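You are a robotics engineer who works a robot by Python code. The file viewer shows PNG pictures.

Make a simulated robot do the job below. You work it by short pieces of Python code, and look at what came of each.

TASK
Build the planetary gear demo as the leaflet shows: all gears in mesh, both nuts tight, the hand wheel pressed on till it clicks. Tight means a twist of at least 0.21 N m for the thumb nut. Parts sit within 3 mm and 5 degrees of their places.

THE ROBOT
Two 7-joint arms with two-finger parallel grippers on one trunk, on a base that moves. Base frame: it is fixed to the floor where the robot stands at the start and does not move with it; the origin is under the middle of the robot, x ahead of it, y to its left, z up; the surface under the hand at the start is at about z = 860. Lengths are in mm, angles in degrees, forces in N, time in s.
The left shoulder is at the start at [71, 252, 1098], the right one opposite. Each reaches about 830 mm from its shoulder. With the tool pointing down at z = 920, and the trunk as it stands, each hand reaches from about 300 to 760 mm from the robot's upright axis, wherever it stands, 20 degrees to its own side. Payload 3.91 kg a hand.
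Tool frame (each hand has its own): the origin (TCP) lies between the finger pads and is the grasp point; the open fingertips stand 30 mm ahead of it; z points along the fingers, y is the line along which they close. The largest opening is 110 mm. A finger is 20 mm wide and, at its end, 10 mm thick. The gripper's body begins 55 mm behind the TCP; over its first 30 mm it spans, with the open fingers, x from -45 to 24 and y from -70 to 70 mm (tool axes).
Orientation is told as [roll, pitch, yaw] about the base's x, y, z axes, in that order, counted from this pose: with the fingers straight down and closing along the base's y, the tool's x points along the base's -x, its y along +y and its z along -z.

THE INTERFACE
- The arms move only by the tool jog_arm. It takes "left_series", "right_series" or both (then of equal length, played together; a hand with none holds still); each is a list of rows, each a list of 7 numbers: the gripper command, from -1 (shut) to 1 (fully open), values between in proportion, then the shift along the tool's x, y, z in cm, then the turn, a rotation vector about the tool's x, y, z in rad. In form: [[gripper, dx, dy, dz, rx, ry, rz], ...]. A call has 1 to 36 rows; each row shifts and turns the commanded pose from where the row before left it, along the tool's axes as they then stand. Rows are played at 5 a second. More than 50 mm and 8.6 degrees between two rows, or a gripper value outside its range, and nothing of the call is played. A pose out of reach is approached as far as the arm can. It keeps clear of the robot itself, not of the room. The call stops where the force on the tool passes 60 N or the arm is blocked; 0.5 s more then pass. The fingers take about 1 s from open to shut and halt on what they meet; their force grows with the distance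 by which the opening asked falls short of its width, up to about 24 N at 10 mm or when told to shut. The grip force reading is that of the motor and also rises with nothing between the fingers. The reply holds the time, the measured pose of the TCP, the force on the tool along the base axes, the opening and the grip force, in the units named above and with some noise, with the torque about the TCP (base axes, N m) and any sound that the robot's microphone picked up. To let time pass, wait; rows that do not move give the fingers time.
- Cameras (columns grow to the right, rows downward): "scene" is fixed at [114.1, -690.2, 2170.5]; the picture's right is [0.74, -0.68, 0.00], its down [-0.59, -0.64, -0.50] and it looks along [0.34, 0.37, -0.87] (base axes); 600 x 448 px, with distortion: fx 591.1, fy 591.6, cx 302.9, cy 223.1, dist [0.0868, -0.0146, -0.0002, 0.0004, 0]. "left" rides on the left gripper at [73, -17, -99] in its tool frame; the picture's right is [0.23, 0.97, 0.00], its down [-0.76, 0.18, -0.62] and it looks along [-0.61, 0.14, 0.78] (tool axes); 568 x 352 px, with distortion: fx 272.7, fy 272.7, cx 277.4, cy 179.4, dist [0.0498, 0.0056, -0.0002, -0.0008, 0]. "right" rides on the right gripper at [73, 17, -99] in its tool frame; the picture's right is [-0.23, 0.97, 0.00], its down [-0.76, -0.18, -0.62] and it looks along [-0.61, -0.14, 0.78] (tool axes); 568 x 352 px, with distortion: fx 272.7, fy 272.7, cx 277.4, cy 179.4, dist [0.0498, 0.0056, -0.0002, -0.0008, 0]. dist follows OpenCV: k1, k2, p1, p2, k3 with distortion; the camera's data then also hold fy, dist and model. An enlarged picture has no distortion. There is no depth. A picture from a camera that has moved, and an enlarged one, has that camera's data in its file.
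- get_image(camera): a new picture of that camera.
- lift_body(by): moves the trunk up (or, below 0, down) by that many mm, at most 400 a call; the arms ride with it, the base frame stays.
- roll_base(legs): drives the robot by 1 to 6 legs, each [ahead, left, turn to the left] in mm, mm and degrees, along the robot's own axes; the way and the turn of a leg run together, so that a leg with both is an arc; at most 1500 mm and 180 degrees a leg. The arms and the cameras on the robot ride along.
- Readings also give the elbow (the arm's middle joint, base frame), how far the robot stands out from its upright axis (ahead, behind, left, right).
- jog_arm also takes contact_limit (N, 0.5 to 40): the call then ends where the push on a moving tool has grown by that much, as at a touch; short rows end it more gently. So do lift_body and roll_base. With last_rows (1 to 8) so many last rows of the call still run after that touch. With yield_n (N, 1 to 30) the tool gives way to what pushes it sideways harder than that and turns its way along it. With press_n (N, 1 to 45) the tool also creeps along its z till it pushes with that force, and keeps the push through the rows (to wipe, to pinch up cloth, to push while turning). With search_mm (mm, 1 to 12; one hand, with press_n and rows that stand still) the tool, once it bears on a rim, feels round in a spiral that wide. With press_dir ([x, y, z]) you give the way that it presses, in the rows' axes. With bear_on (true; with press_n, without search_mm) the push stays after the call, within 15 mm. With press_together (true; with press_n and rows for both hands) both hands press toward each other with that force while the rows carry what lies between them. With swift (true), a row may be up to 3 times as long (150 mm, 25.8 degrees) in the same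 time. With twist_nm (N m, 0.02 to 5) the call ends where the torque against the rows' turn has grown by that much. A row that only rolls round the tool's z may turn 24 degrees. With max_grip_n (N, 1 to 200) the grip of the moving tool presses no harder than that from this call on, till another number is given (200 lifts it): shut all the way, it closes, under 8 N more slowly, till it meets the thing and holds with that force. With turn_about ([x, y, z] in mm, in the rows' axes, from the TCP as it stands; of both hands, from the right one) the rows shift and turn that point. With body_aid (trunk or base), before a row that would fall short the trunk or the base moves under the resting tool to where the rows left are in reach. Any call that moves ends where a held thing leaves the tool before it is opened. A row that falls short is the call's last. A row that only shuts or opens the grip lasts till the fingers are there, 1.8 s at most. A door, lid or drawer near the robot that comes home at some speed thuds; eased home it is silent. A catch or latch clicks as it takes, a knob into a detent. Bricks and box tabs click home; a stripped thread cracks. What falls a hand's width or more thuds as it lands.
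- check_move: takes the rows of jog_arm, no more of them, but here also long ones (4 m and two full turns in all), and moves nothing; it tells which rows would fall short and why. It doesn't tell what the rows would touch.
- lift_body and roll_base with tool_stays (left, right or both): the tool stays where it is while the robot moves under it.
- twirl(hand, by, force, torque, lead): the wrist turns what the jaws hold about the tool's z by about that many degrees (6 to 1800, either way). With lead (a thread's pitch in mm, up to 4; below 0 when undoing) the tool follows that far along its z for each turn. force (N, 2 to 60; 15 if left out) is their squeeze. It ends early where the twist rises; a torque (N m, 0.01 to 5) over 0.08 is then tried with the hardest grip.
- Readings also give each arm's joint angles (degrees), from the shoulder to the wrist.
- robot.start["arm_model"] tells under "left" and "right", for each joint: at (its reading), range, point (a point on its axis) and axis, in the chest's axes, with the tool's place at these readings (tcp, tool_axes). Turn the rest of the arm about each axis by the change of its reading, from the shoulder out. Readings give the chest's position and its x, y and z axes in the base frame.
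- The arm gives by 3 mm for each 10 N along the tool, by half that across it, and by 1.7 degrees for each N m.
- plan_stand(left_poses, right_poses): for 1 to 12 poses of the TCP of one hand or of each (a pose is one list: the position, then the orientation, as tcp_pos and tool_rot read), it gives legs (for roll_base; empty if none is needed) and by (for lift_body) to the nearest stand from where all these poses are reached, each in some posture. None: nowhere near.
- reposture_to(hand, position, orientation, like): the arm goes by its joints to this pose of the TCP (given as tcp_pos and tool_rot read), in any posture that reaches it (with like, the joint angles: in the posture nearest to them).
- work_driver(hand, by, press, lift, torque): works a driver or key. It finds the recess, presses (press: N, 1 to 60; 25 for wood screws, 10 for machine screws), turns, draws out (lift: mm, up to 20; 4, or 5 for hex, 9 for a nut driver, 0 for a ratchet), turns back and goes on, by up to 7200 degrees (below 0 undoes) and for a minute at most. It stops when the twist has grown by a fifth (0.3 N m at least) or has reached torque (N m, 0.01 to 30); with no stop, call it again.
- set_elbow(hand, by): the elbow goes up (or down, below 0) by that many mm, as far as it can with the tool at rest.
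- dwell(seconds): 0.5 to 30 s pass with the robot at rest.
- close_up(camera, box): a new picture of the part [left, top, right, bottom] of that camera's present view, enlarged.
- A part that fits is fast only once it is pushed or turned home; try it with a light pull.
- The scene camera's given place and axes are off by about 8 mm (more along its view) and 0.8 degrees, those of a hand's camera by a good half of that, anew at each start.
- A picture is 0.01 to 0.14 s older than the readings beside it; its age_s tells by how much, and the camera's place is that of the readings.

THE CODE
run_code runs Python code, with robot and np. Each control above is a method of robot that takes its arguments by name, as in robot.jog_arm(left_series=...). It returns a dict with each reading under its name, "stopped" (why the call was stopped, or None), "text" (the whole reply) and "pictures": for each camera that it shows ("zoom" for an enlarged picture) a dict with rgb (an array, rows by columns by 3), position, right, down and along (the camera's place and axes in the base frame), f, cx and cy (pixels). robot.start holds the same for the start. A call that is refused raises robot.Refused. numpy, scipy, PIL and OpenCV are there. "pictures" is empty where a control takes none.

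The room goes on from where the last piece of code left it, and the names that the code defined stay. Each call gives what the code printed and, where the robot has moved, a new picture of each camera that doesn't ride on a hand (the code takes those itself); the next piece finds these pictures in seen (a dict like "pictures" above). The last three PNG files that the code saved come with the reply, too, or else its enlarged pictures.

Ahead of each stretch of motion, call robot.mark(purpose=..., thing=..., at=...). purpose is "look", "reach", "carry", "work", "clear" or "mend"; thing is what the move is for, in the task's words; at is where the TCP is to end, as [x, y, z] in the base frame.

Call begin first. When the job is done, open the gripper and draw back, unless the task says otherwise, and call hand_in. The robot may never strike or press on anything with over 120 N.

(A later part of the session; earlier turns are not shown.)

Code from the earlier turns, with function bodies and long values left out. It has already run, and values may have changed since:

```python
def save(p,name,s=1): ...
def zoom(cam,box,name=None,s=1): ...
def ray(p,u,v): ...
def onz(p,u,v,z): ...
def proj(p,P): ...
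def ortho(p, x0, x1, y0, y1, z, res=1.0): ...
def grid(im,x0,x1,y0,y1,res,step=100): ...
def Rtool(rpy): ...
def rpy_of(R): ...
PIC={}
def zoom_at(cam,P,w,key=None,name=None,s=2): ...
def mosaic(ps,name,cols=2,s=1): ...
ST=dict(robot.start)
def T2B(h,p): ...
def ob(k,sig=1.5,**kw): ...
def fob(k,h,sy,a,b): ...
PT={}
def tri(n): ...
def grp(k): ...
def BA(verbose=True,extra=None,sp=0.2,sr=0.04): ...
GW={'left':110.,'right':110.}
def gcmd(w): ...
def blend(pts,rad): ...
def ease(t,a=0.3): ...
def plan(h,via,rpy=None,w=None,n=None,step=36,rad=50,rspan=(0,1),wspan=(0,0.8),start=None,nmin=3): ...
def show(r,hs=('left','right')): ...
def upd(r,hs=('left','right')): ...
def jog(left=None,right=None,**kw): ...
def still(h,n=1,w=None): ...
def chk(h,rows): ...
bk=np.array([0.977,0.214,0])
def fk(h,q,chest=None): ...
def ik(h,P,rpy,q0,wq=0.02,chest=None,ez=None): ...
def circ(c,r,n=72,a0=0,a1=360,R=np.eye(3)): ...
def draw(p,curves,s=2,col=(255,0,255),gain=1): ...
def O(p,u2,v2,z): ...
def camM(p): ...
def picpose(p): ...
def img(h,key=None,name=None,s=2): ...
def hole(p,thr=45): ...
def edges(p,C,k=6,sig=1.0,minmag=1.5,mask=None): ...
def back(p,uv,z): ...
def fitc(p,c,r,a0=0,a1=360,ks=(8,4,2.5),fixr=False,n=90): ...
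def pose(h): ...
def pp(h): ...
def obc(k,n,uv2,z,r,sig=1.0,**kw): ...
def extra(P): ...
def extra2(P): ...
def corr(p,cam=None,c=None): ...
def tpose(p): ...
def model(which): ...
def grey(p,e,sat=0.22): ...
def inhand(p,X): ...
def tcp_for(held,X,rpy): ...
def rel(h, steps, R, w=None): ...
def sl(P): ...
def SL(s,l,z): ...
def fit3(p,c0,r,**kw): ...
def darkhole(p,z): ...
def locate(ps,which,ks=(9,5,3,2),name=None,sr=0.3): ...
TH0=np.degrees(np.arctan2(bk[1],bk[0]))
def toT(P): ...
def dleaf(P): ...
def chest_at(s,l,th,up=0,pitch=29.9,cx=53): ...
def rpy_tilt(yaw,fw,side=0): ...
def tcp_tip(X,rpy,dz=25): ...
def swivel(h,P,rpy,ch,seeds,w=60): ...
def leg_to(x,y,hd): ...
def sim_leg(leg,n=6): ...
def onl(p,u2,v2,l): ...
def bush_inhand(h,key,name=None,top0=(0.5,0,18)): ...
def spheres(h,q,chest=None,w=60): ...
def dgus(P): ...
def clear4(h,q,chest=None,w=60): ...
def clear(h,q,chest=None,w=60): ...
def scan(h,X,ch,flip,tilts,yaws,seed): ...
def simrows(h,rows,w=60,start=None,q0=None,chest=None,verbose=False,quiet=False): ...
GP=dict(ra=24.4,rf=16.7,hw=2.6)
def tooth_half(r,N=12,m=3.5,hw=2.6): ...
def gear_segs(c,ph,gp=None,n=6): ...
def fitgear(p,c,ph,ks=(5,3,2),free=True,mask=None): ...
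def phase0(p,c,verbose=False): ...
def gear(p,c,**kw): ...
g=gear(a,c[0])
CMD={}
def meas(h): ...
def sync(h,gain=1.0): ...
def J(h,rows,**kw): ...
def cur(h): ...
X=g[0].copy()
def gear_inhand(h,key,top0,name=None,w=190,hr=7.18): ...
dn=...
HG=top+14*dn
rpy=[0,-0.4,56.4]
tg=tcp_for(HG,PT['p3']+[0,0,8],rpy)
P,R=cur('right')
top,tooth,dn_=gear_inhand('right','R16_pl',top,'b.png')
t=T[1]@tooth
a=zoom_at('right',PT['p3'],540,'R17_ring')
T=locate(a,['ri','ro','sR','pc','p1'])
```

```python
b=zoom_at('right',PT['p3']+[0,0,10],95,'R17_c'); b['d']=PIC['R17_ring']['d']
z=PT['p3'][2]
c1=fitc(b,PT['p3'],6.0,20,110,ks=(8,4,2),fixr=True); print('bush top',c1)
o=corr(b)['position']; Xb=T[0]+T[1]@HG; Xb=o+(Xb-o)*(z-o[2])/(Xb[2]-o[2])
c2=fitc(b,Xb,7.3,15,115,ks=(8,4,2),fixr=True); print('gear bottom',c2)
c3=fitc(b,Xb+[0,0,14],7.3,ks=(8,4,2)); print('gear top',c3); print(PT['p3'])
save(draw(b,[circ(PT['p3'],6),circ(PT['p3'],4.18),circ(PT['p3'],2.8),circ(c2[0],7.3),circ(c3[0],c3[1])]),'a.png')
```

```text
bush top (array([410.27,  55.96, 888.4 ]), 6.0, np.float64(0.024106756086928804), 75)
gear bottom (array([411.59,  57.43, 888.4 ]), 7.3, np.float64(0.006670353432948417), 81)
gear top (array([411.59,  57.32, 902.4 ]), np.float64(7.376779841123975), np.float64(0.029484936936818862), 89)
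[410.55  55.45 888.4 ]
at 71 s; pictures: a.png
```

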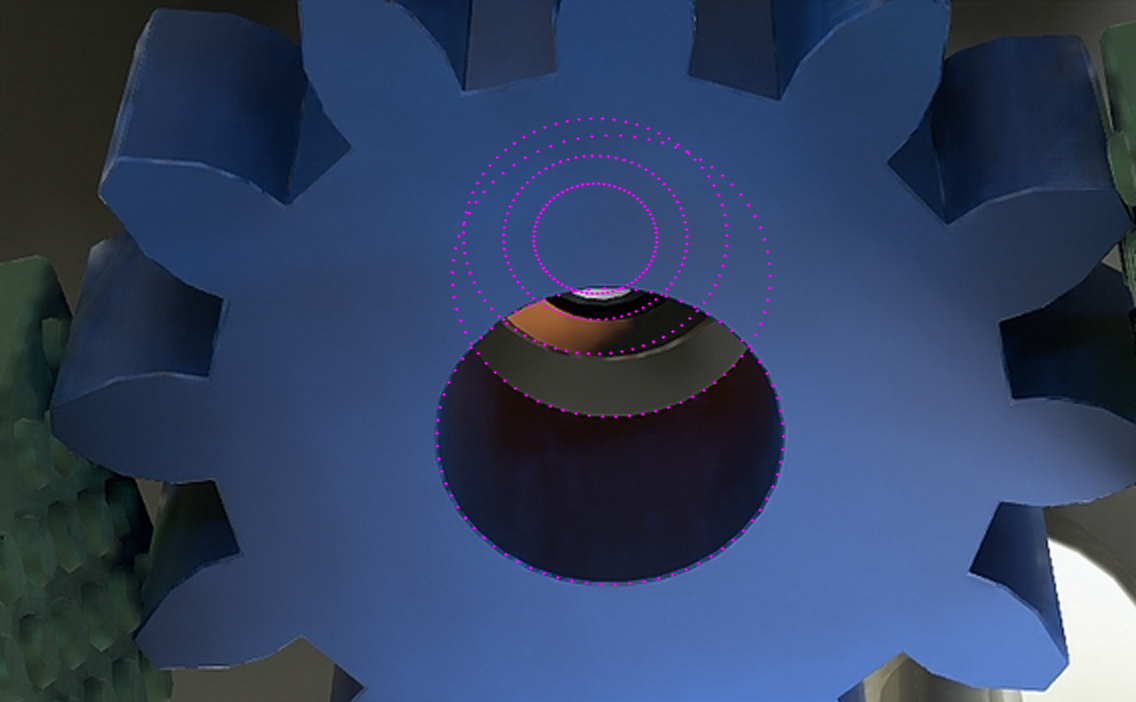

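```python
HG=inhand(PIC['R17_c'],[411.45,57.25,888.8])
r=J('right',rel('right',[(-1.15,-1.3,0.3),(0,0,-1.5),(0,0,-3),(0,0,-4),(0,0,-4),(0,0,-2.5)],T[1]),contact_limit=8)
a=zoom_at('right',PT['p3'],540,'R18_ring')
T=locate(a,['ri','ro','sR','pc','p1'])
print('offset',T[0]+T[1]@HG-PT['p3'])
b=zoom_at('right',PT['p3']-[0,0,3],190,'R18_b','b.png')
```

```text
right [409.2, 55.5, 909.1] [0.2, -0.3, 56.6] F [0.1, -0.2, -0.2] T [0.01, -0.02, 0.01] w 45.2 g 24.7 q [114.7, 7.2, -85.1, 102.5, 86.0, -94.9, 38.1]
  t 72.8 stopped: None {"right joints allow a turn about the tool's z of": [130.0, -210.0]}
ri:142/0.08 ro:139/0.08 sR:19/0.09 pc:24/0.02 
 d [-0.35  0.63 -0.49  0.14 -0.25 -0.1 ] true pose [410.18  55.49 909.57] [ 0.14 -0.15 56.3 ]
offset [ -0.22   0.15 -13.8 ]
at 73 s; pictures: scene, b.png
```

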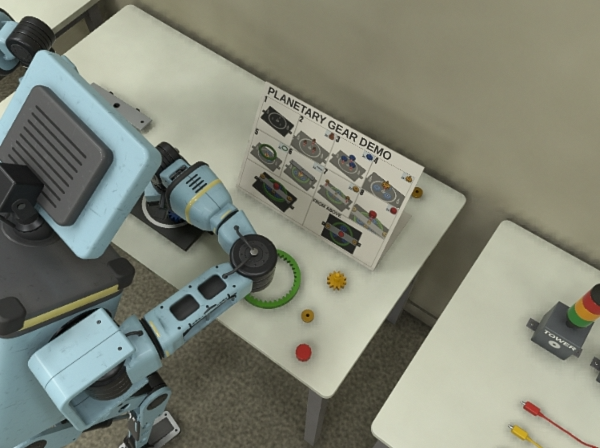

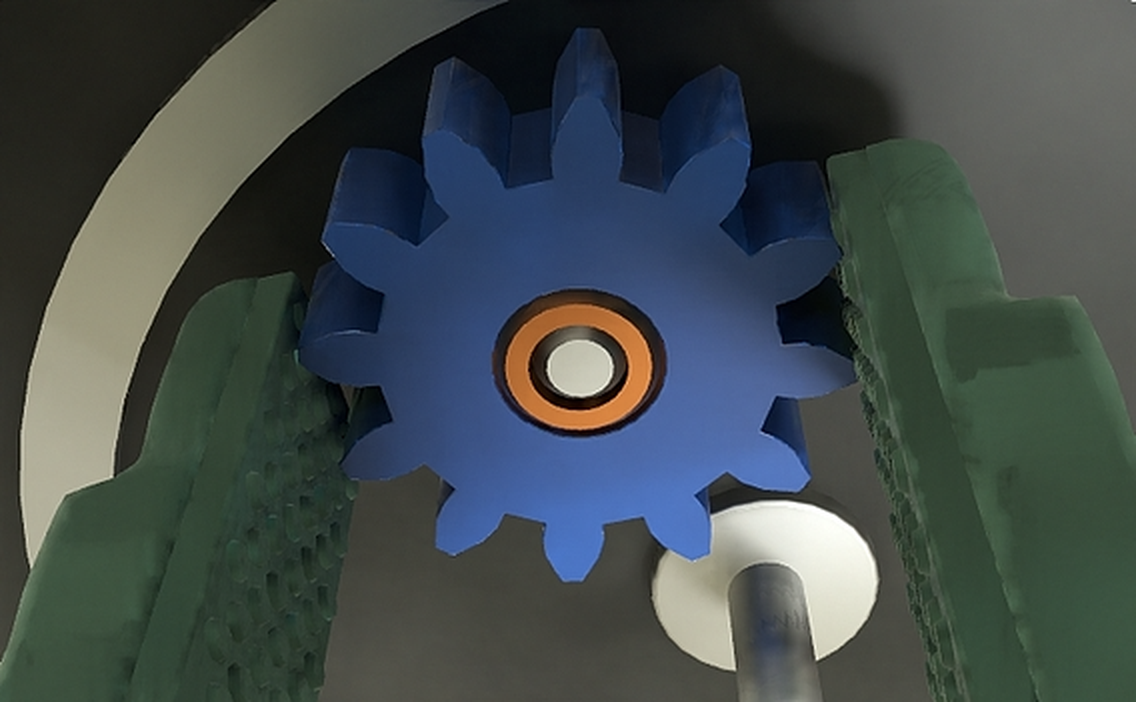

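```python
PL2=np.array([880.2,-112.5,866]); PL3=np.array([853.2,-37.5,866])
def flip(dirn,tilt): return [0,tilt,(dirn+180)]
def gpose(X,dirn,tilt):
    # fingertip centre 7 mm past the gear's axis, its low corner 2.5 mm over the gear's underside; X = gear mid height
    rp=flip(dirn,tilt); d=np.array([np.cos(np.radians(dirn)),np.sin(np.radians(dirn)),0])
    tip=np.array(X,float)+d*8+[0,0,-7+2.5+10*np.sin(np.radians(tilt))]
    return tip-Rtool(rp)@[0,0,30],rp
qL=ST['left_joint angles']
for st in ((-480,-330,-35),(-480,-290,-35),(-492,-330,-42)):
  for tilt in (50,56):
    ch=chest_at(*st); s0=fk('left',qL,ch)[:2]; print('stand',st,'tilt',tilt,toT(s0[0]).round(),np.round(clear('left',qL,ch)))
    g3,r3=gpose(PL3,-78.6,tilt); g2,r2=gpose(PL2,-80.1,tilt); ent=SL(235,-500,930)
    simrows('left',plan('left',[SL(60,-560,1020),ent],r3,start=s0,rad=100,n=12),q0=qL,chest=ch); qe=simrows.q
    simrows('left',plan('left',[g3],r3,start=(ent,Rtool(r3)),n=5),q0=qe,chest=ch)
    simrows('left',plan('left',[g2],r2,start=(ent,Rtool(r3)),n=5),q0=qe,chest=ch)
    for dr in (-93.8,-123.8):
        gp,rp=gpose(PT['p1']-[0,0,7],dr,tilt)
        simrows('left',plan('left',[SL(120,-560,950),gp+[0,0,50],gp],rp,start=(ent,Rtool(r3)),n=10),q0=qe,chest=ch)
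```

```text
stand (-480, -330, -35) tilt 50 [[ -13. -403. 1087.]] [ 85.  32. 280. 199.]
sim: max ik err 0.0, min leaflet 53 (row 3, sphere 32), wall 45, table 60 q end [ 133.   88. -112.   77.  143.  -67.   99.] el [ -52. -743. 1096.]
sim: max ik err 0.0, min leaflet 38 (row 3, sphere 35), wall 20, table 18 q end [ 122.   64. -110.   73.  147.  -48.  105.] el [  27. -633. 1094.]
sim: max ik err 0.0, min leaflet 19 (row 4, sphere 7), wall 7, table 18 q end [ 121.   52. -110.   64.  150.  -47.  106.] el [  49. -565. 1093.]
sim: max ik err 0.0, min leaflet 103 (row 5, sphere 32), wall 53, table 34 q end [ 129.  135. -109.  135.  126.  -72.  100.] el [-307. -826. 1055.]
sim: max ik err 0.0, min leaflet 89 (row 9, sphere 32), wall 51, table 34 q end [ 125.  117. -107.  127.  131.  -85.   83.] el [-205. -822. 1077.]
stand (-480, -330, -35) tilt 56 [[ -13. -403. 1087.]] [ 85.  32. 280. 199.]
sim: max ik err 0.0, min leaflet 53 (row 3, sphere 32), wall 45, table 60 q end [ 131.   88. -113.   75.  151.  -66.   92.] el [ -53. -743. 1094.]
sim: max ik err 0.0, min leaflet 37 (row 3, sphere 35), wall 20, table 17 q end [ 120.   65. -109.   72.  156.  -47.   97.] el [  24. -638. 1087.]
sim: max ik err 0.0, min leaflet 31 (row 4, sphere 7), wall 6, table 17 q end [ 119.   53. -110.   63.  159.  -46.   97.] el [  47. -571. 1085.]
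sim: max ik err 0.0, min leaflet 104 (row 9, sphere 32), wall 52, table 32 q end [ 127.  135. -111.  132.  132.  -70.   93.] el [-307. -827. 1061.]
sim: max ik err 0.0, min leaflet 88 (row 9, sphere 32), wall 51, table 32 q end [ 123.  116. -109.  124.  136.  -85.   78.] el [-198. -820. 1082.]
stand (-480, -290, -35) tilt 50 [[ -13. -363. 1087.]] [ 85.  32. 280. 199.]
sim: max ik err 0.0, min leaflet 41 (row 3, sphere 32), wall 45, table 60 q end [ 138.   90. -116.   73.  143.  -72.   95.] el [ -61. -711. 1094.]
sim: max ik err 0.0, min leaflet 38 (row 3, sphere 35), wall 20, table 18 q end [ 124.   68. -112.   74.  149.  -50.  102.] el [  16. -616. 1098.]
sim: max ik err 0.0, min leaflet 14 (row 4, sphere 7), wall 7, table 18 q end [ 125.   56. -115.   66.  153.  -48.  102.] el [  42. -552. 1102.]
sim: max ik err 0.0, min leaflet 103 (row 5, sphere 32), wall 53, table 34 q end [ 132.  140. -107.  130.  126.  -81.   96.] el [-331. -781. 1038.]
sim: max ik err 0.0, min leaflet 89 (row 9, sphere 32), wall 51, table 34 q end [ 127.  122. -108.  124.  130.  -92.   79.] el [-232. -786. 1068.]
stand (-480, -290, -35) tilt 56 [[ -13. -363. 1087.]] [ 85.  32. 280. 199.]
sim: max ik err 0.0, min leaflet 41 (row 3, sphere 32), wall 45, table 60 q end [ 137.   90. -119.   71.  152.  -72.   89.] el [ -61. -711. 1092.]
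sim: max ik err 0.0, min leaflet 37 (row 3, sphere 35), wall 20, table 17 q end [ 123.   69. -114.   73.  159.  -50.   92.] el [  14. -619. 1093.]
sim: max ik err 0.0, min leaflet 24 (row 4, sphere 7), wall 6, table 17 q end [ 122.   57. -115.   66.  163.  -47.   93.] el [  41. -557. 1093.]
sim: max ik err 0.0, min leaflet 104 (row 9, sphere 32), wall 52, table 32 q end [ 128.  139. -110.  127.  133.  -79.   89.] el [-327. -784. 1054.]
sim: max ik err 0.0, min leaflet 88 (row 9, sphere 32), wall 51, table 32 q end [ 127.  121. -110.  120.  134.  -93.   76.] el [-225. -785. 1068.]
stand (-492, -330, -42) tilt 50 [[ -19. -346. 1087.]] [ 93.  32. 268. 199.]
sim: max ik err 0.0, min leaflet 43 (row 3, sphere 32), wall 45, table 60 q end [ 151.   99. -123.   77.  135.  -73.  101.] el [ -60. -728. 1070.]
sim: max ik err 0.0, min leaflet 38 (row 3, sphere 35), wall 20, table 18 q end [ 136.   73. -128.   76.  154.  -46.  100.] el [  26. -622. 1113.]
sim: max ik err 0.0, min leaflet 13 (row 4, sphere 7), wall 7, table 18 q end [ 132.   61. -127.   68.  161.  -44.   99.] el [  51. -555. 1118.]
sim: max ik err 0.0, min leaflet 103 (row 5, sphere 32), wall 53, table 34 q end [ 129.  147. -106.  133.  126.  -78.   97.] el [-324. -796. 1046.]
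sim: max ik err 0.0, min leaflet 89 (row 9, sphere 32), wall 51, table 34 q end [ 129.  130. -108.  126.  129.  -92.   82.] el [-226. -799. 1057.]
stand (-492, -330, -42) tilt 56 [[ -19. -346. 1087.]] [ 93.  32. 268. 199.]
sim: max ik err 0.0, min leaflet 43 (row 3, sphere 32), wall 45, table 60 q end [ 154.  100. -127.   75.  141.  -73.   96.] el [ -62. -728. 1064.]
sim: max ik err 0.0, min leaflet 37 (row 3, sphere 35), wall 20, table 17 q end [ 133.   74. -127.   75.  164.  -46.   90.] el [  24. -627. 1105.]
sim: max ik err 0.0, min leaflet 28 (row 4, sphere 7), wall 6, table 17 q end [ 125.   63. -118.   68.  164.  -45.   94.] el [  49. -566. 1098.]
sim: max ik err 0.0, min leaflet 104 (row 9, sphere 32), wall 52, table 32 q end [ 127.  146. -109.  130.  132.  -76.   90.] el [-322. -798. 1055.]
sim: max ik err 0.0, min leaflet 88 (row 9, sphere 32), wall 51, table 32 q end [ 130.  129. -111.  123.  133.  -93.   79.] el [-220. -798. 1054.]
at 73 s; pictures: none, as the robot has not moved
```

```python
robot.mark(purpose="clear",thing="first planet gear",at=[380,-290,1010])
GW['right']=56; st=(T[0],CMD['right'][1])
rows=still('right',2)+plan('right',[T[0]+[0,0,95],[380,-290,1010]],[0,0,20],w=40,start=st,rspan=(.2,1),wspan=(.4,.9),rad=60,step=42)
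r=J('right',rows)
z=zoom_at('scene',PT['pc'],100,'S13_plate','a.png')
zoom_at('right',[465,-226,874],330,'R19_ring','b.png'); zoom_at('right',[399,-415,874],120,'R19_wheel','c.png')
P=SL(-480,-330,0); leg=leg_to(P[0],P[1],TH0-35); print(P,leg); sim_leg(leg)
```

```text
right [378.5, -290.9, 1009.4] [-0.3, -0.2, 20.0] F [0.1, 0.6, -1.0] T [0.0, -0.04, 0.01] w 41.3 g 0.0 q [123.2, 68.9, -73.4, 130.1, 103.7, -104.2, 42.9]
  t 76.9 stopped: None {"right joints allow a turn about the tool's z of": [130.0, -210.0]}
[ 121.8  -159.61    0.  ] [150.81054137598386, -146.75822349866345, -22.445173084208257]
0.00 axis [[-559. -524.    0.]] (array([[-155., -768., 1091.]]), array([375.,  11., 435., 203.])) (array([[-257., -145., 1010.]]), array([280.,  32., 548., 140.]))
0.17 axis [[-540. -494.    0.]] (array([[-122., -711., 1091.]]), array([321.,  11., 401., 203.])) (array([[-265.,  -96., 1010.]]), array([288.,  32., 555., 140.]))
0.33 axis [[-524. -463.    0.]] (array([[ -92., -652., 1091.]]), array([262.,  32., 372., 203.])) (array([[-275.,  -48., 1010.]]), array([298.,  28., 565., 140.]))
0.50 axis [[-510. -431.    0.]] (array([[ -67., -592., 1091.]]), array([200.,  32., 346., 203.])) (array([[-288.,   -1., 1010.]]), array([309.,  28., 579., 140.]))
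0.67 axis [[-498. -398.    0.]] (array([[ -45., -529., 1091.]]), array([143.,  32., 323., 203.])) (array([[-305.,   46., 1010.]]), array([322.,  35., 595., 140.]))
0.83 axis [[-488. -364.    0.]] (array([[ -28., -466., 1091.]]), array([102.,  32., 300., 203.])) (array([[-324.,   91., 1010.]]), array([341.,  35., 615., 140.]))
1.00 axis [[-480. -330.    0.]] (array([[ -14., -401., 1091.]]), array([ 89.,  32., 282., 203.])) (array([[-346.,  135., 1010.]]), array([368.,  35., 637., 140.]))
at 77 s; pictures: scene, a.png, b.png, c.png
```

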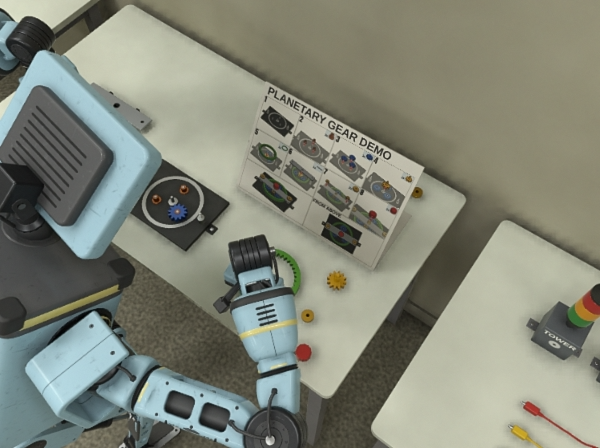

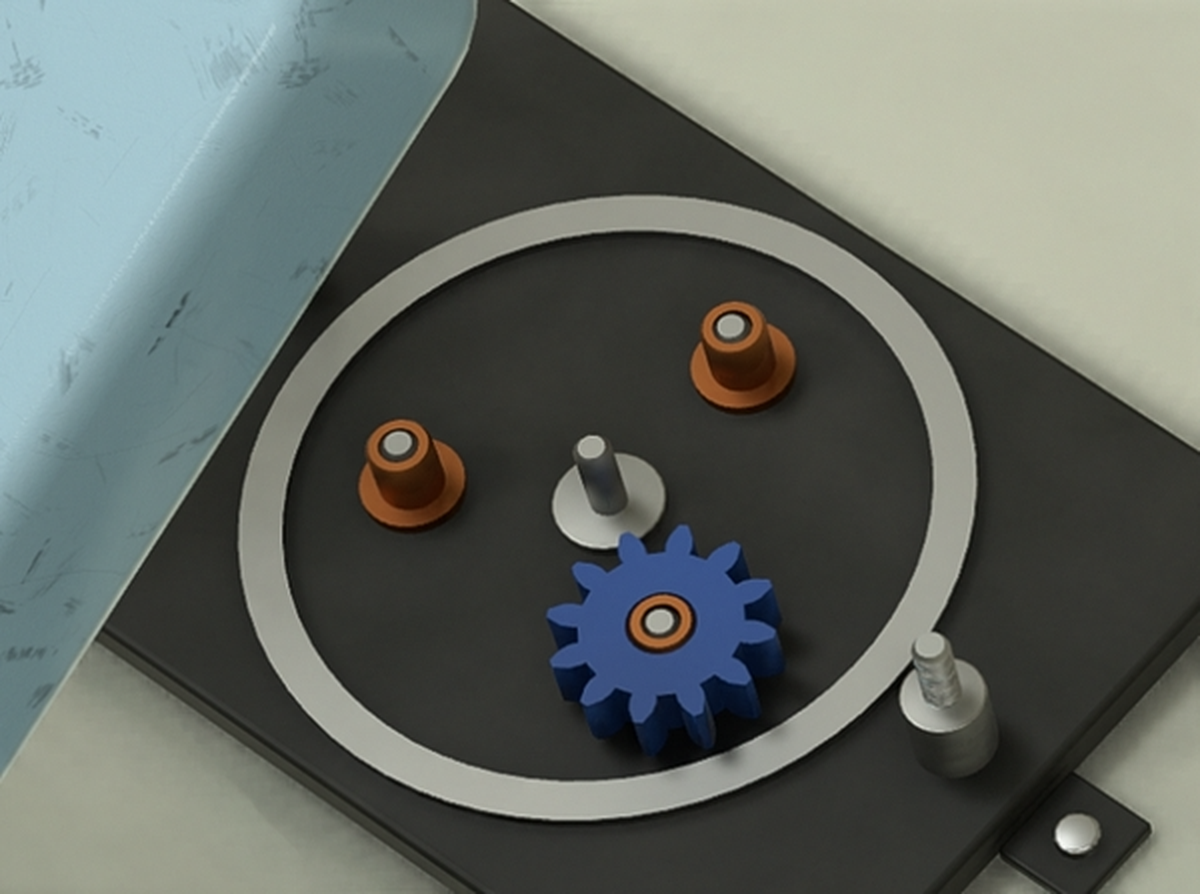

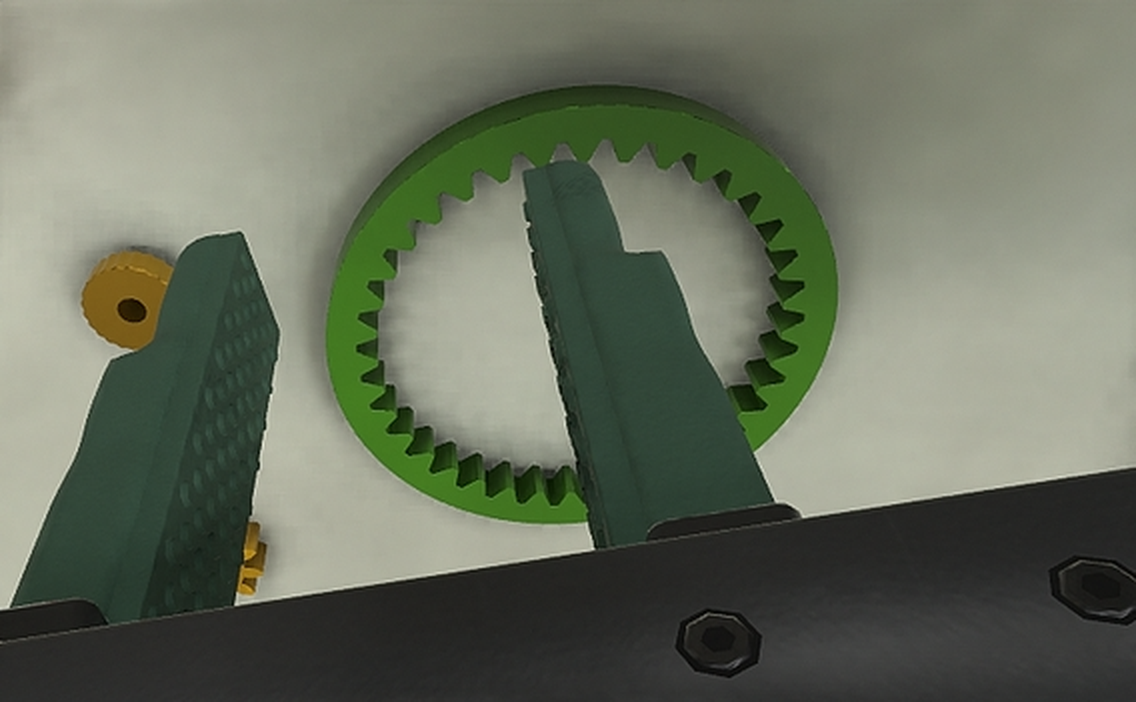

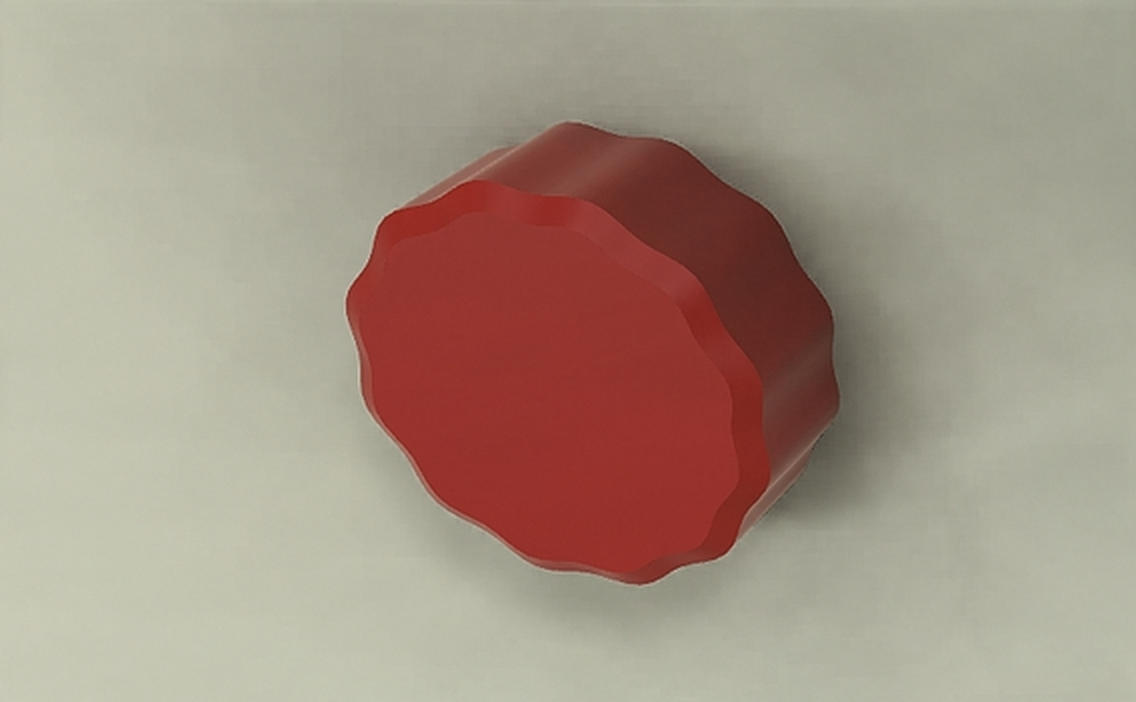

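```python
print(gear(PIC['S13_plate'],PT['p3']-[0,0,.5],ks=(3,2)))
robot.mark(purpose="reach",thing="second planet gear",at=[850,-22,888])
r=upd(robot.roll_base(legs=[leg])); print(r['robot x, y, heading'],toT([*r['robot x, y, heading'][:2],0])); sync('left'); sync('right')
TILT=52
g3,r3=gpose(PL3,-78.6,TILT); d3=np.array([np.cos(np.radians(-78.6)),np.sin(np.radians(-78.6)),0]); print(g3,toT(g3))
pre=g3-75*d3+[0,0,30]
rows=plan('left',[SL(30,-540,1030),SL(240,-520,940),pre],r3,w=66,start=cur('left'),rad=90,rspan=(0,.75),step=36)
simrows('left',rows,66,verbose=True); chk('left',rows)
```

```text
(array([410.37,  55.47, 887.9 ]), np.float64(11.76), np.float64(2.42), np.float64(0.211), 144, np.float64(11.7))
left [561.6, 15.1, 1089.4] [0.2, -0.3, 67.5] F [-0.3, 0.7, -0.4] T [0.03, 0.0, -0.01] w 42.9 g 0.0 q [152.5, 73.2, -88.9, 128.3, 118.5, -109.1, 149.6]
right [358.2, -580.4, 1009.3] [-0.1, -0.1, -1.7] F [0.4, 0.2, -0.2] T [0.02, -0.02, 0.01] w 41.3 g 0.0 q [123.2, 68.9, -73.3, 130.0, 103.7, -104.2, 42.8]
  t 79.2 stopped: None 
[119.6, -160.2, -22.1] [[-482.43 -330.      0.  ]]
[850.11 -22.17 887.85] [[ 260.81 -308.53  887.85]]
0 [ -12. -411. 1088.] [ 152.   74.  -89.  128.  118. -109.  149.] el [ -19. -698. 1164.] [ 82.  32. 280. 200.] 0.0
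1 [  -9. -419. 1084.] [ 152.   77.  -89.  128.  118. -108.  148.] el [ -26. -709. 1156.] [ 78.  32. 277. 198.] 0.0
2 [  -5. -433. 1078.] [ 151.   81.  -88.  128.  118. -107.  147.] el [ -38. -726. 1142.] [ 70.  32. 274. 194.] 0.0
3 [   2. -452. 1069.] [ 150.   87.  -88.  128.  118. -106.  144.] el [ -58. -748. 1124.] [ 61.  32. 270. 189.] 0.0
4 [  10. -476. 1058.] [ 148.   94.  -88.  127.  118. -104.  140.] el [ -85. -770. 1103.] [ 57.  32. 258. 179.] 0.0
5 [  26. -502. 1042.] [ 147.  100.  -90.  123.  117. -102.  134.] el [-112. -788. 1086.] [ 63.  32. 239. 166.] 0.0
6 [  51. -521. 1025.] [144. 104. -92. 118. 117. -98. 127.] el [-128. -796. 1078.] [ 76.  32. 214. 155.] 0.0
7 [  81. -531. 1009.] [142. 104. -94. 111. 118. -93. 122.] el [-131. -797. 1077.] [ 82.  11. 184. 139.] 0.0
8 [ 113. -531.  994.] [141. 103. -98. 104. 121. -87. 118.] el [-123. -794. 1080.] [ 80.  11. 154. 124.] 0.0
9 [ 146. -528.  980.] [ 140.  100. -102.   97.  125.  -81.  113.] el [-111. -787. 1083.] [ 89.  11. 125. 110.] 0.0
10 [ 179. -523.  966.] [ 138.   96. -106.   90.  131.  -75.  108.] el [ -94. -777. 1089.] [106.  11.  96.  96.] 0.0
11 [ 209. -511.  952.] [ 136.   92. -109.   83.  137.  -70.  103.] el [ -72. -761. 1095.] [119.  11.  68.  82.] 0.0
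12 [ 233. -488.  940.] [ 133.   86. -111.   78.  143.  -66.   99.] el [ -50. -742. 1100.] [125.  11.  46.  70.] 0.0
13 [ 248. -458.  931.] [ 131.   82. -112.   76.  147.  -62.   98.] el [ -31. -723. 1102.] [123.  11.  32.  61.] 0.0
14 [ 254. -431.  926.] [ 129.   78. -112.   75.  148.  -59.   99.] el [ -18. -708. 1103.] [100.  35.  27.  56.] 0.0
15 [ 257. -410.  922.] [ 128.   76. -112.   75.  149.  -57.  100.] el [  -9. -696. 1104.] [83. 35. 23. 52.] 0.0
16 [ 260. -395.  920.] [ 127.   74. -112.   74.  149.  -56.  100.] el [  -3. -687. 1104.] [72. 35. 21. 50.] 0.0
17 [ 261. -385.  918.] [ 127.   73. -112.   74.  149.  -55.  100.] el [   1. -682. 1104.] [66. 35. 19. 48.] 0.0
18 [ 262. -382.  918.] [ 127.   72. -112.   74.  149.  -55.  100.] el [   2. -680. 1104.] [64. 35. 19. 48.] 0.0
sim: max ik err 0.0, min leaflet 57 (row 4, sphere 32), wall 19, table 48 q end [ 127.   72. -112.   74.  149.  -55.  100.] el [   2. -680. 1104.]
left 19 every row is in reach
at 79 s; pictures: scene
```

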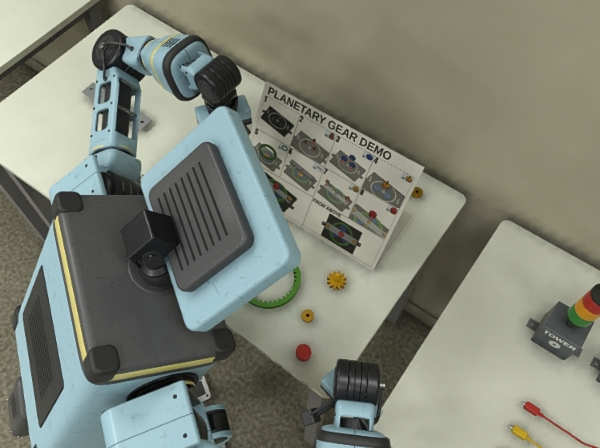

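```python
rows=plan('left',[SL(30,-545,1030),SL(235,-525,940),pre-6*bk],r3,w=66,start=cur('left'),rad=90,rspan=(0,.75),step=36)
r=J('left',rows); P,R=pp('left'); print(toT(P),np.round(clear('left',ST['left_joint angles'],w=66)),toT(ST['left_elbow']))
img('left','L11_full','a.png')
a=zoom_at('left',PL3,140,'L11_pl3'); b=zoom_at('left',PL2,120,'L11_pl2'); mosaic([a,b],'b.png',1,2)
z=zoom('scene',[130,0,330,150],'c.png',2)
```

```text
left [828.4, 48.7, 918.6] [-0.2, 52.2, 101.2] F [0.9, -0.2, 0.8] T [0.02, 0.01, -0.01] w 65.7 g 0.0 q [128.9, 73.1, -113.7, 76.2, 149.4, -53.8, 100.8]
  t 83.5 stopped: None {"left joints allow a turn about the tool's z of": [280.0, -80.0]}
left campose [827.91  48.99 917.55] [  0.    52.19 101.23]
[[ 254.36 -382.8   917.55]] [59. 35. 25. 49.] [[   1.01 -685.57 1105.  ]]
at 84 s; pictures: scene, a.png, b.png, c.png
```

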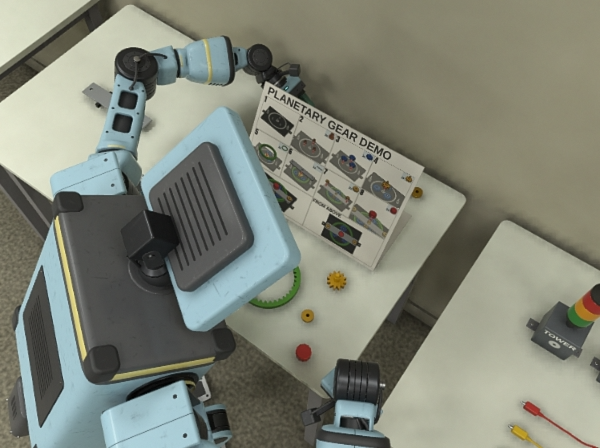

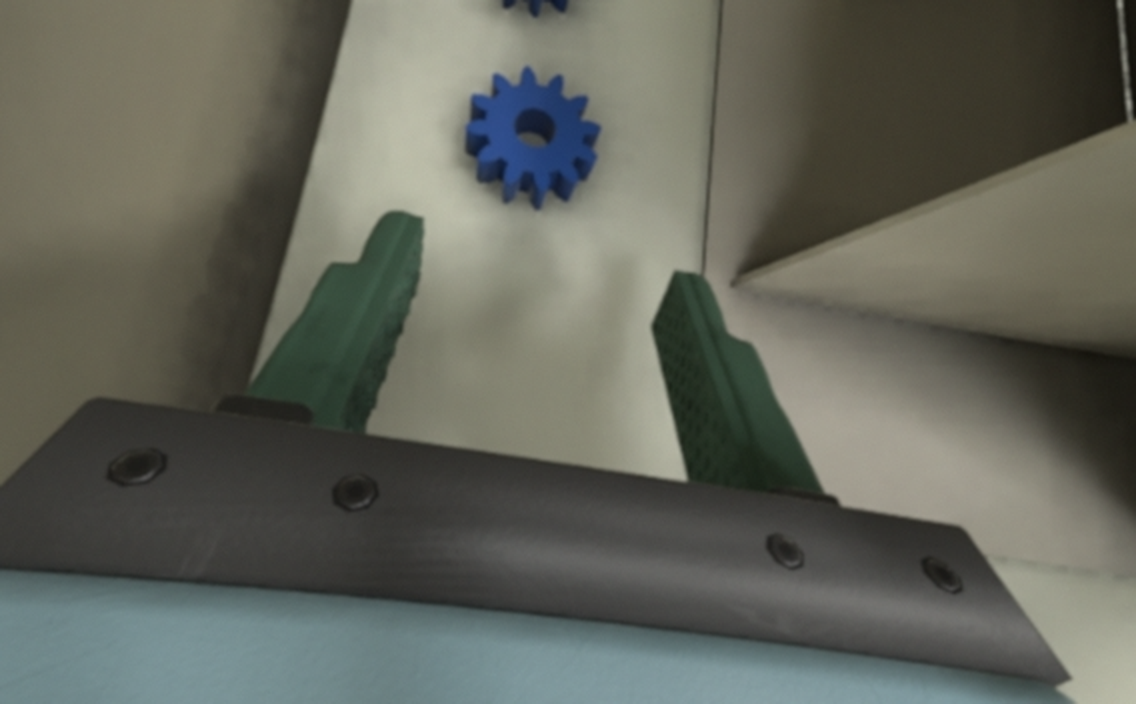

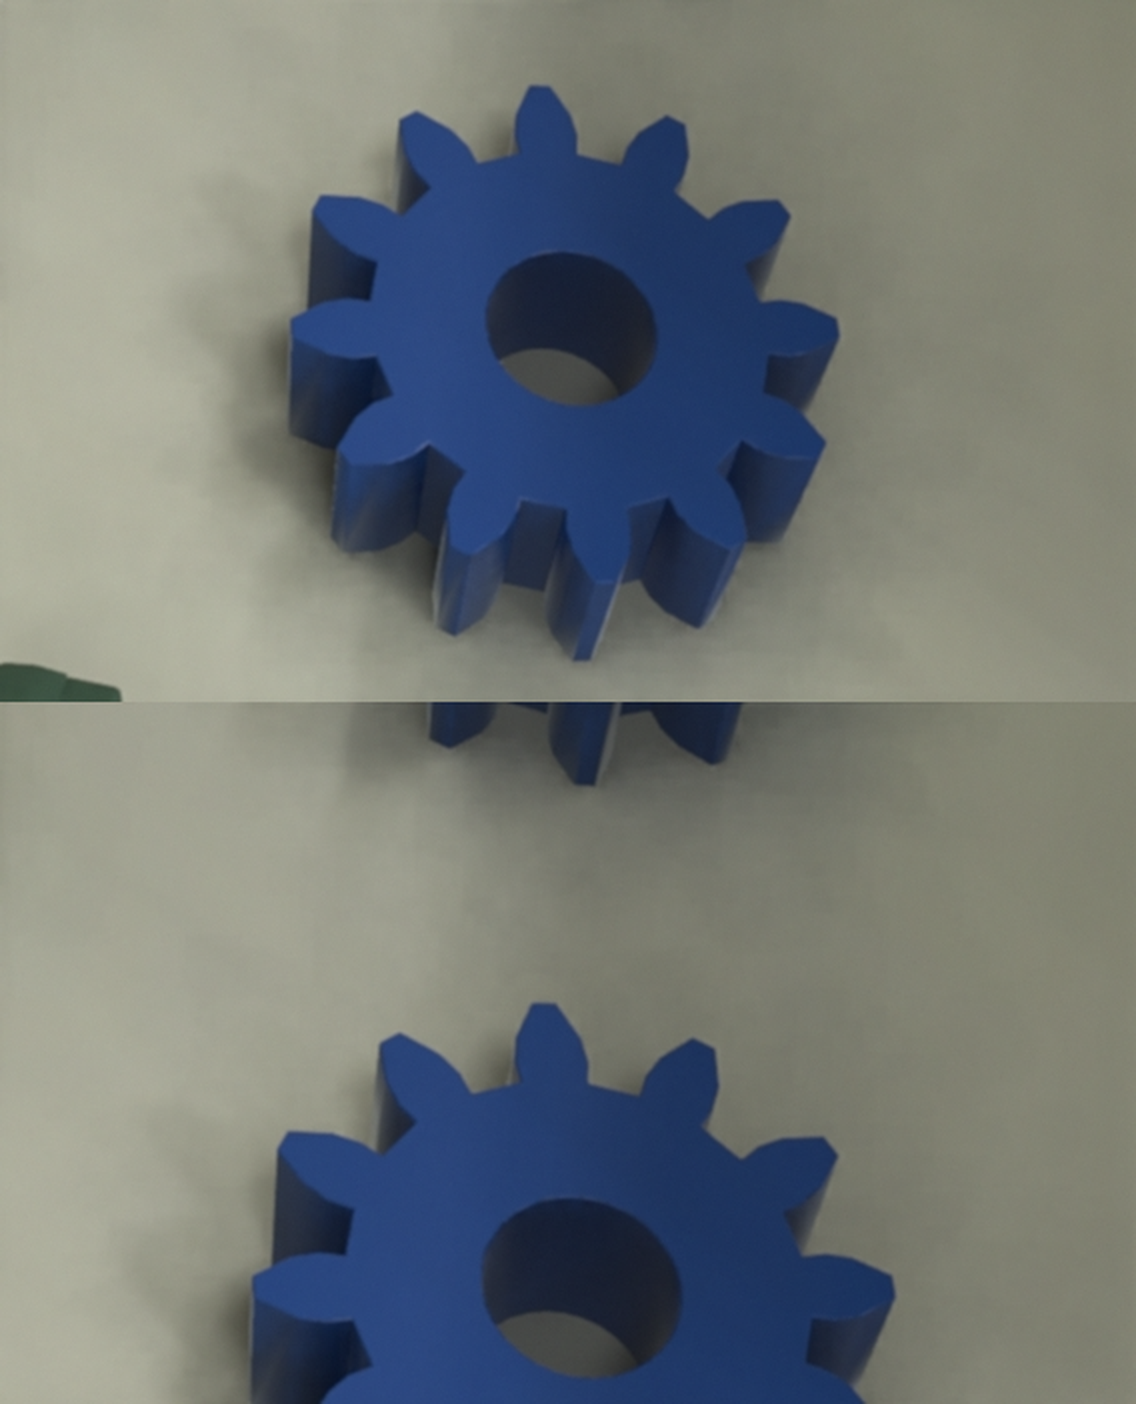

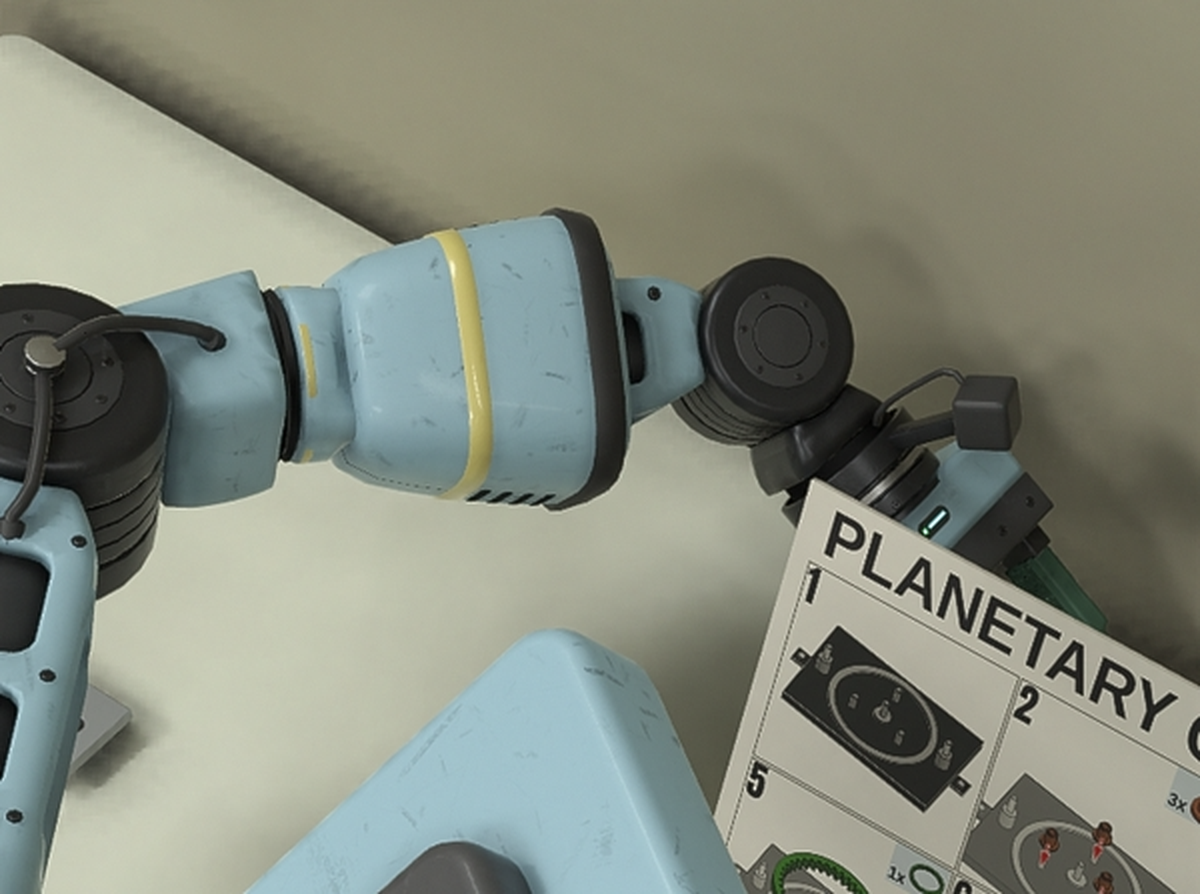

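```python
F=PIC['L11_full']; print('gusset foot',toT(O(F,733,286,861)),'foot edge',toT(O(F,712,150,861)),'table back',toT(O(F,351,0,859)),toT(O(F,252,370,859)))
a=PIC['L11_pl3']; c=fitc(a,O(a,571,329,873),7.3); g=gear(a,c[0]); print(c,g,fit3(a,c[0],7.3))
X=c[0]-[0,0,7]; dirn=g[1]+15-120; g3,r3=gpose(X,dirn,TILT); print(dirn,g3)
rows=plan('left',[g3-22*d3+[0,0,14],g3],r3,start=cur('left'),n=7); m=simrows('left',rows,66)
r=J('left',rows); P,R=pp('left'); print(np.round(clear('left',ST['left_joint angles'],w=66)))
top,tooth,dn=gear_inhand('left','L12_pl',R.T@(c[0]-P),'a.png',hr=7.3); print('wanted',Rtool(r3).T@(c[0]-g3))
b=zoom_at('left',PL2,140,'L12_pl2','b.png'); img('left','L12_full','c.png');
```

```text
gusset foot [[ 180.24 -334.31  861.  ]] foot edge [[ 191.63 -280.23  861.  ]] table back [[ 331.28 -252.81  859.  ]] [[ 334.29 -389.83  859.  ]]
(array([852.92, -34.3 , 873.  ]), np.float64(7.252484946882953), np.float64(0.02094079885367206), 90) (array([852.86, -34.19, 873.  ]), np.float64(26.37), np.float64(2.3), np.float64(0.128), 78, np.float64(26.5)) (array([853.02, -35.08, 871.92]), np.float64(0.020940733646997778), 90)
-78.63 [849.83 -18.96 887.85]
sim: max ik err 0.0, min leaflet 40 (row 4, sphere 35), wall 18, table 20 q end [ 122.   64. -111.   72.  151.  -47.  101.] el [  26. -636. 1095.]
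left [852.0, -19.4, 888.4] [-0.1, 52.2, 101.2] F [0.1, 0.4, 0.4] T [-0.03, 0.05, 0.03] w 65.7 g 0.0 q [115.7, 64.0, -101.3, 71.7, 145.4, -48.9, 104.3]
  t 85.4 stopped: None {"left joints allow a turn about the tool's z of": [290.0, -70.0]}
left campose [851.33 -19.06 887.1 ] [ -0.11  52.13 101.14]
[42. 34. 17. 18.]
hole (array([853.44, -35.42, 872.13]), np.float64(0.02109588136369922), 89) in hand [-1.71  1.14 22.17] teeth (array([853.51, -35.37, 872.13]), np.float64(26.34), np.float64(2.32), np.float64(0.1), 73, np.float64(26.4))
wanted [-2.07 -0.   21.47]
at 85 s; pictures: scene, a.png, b.png, c.png
```

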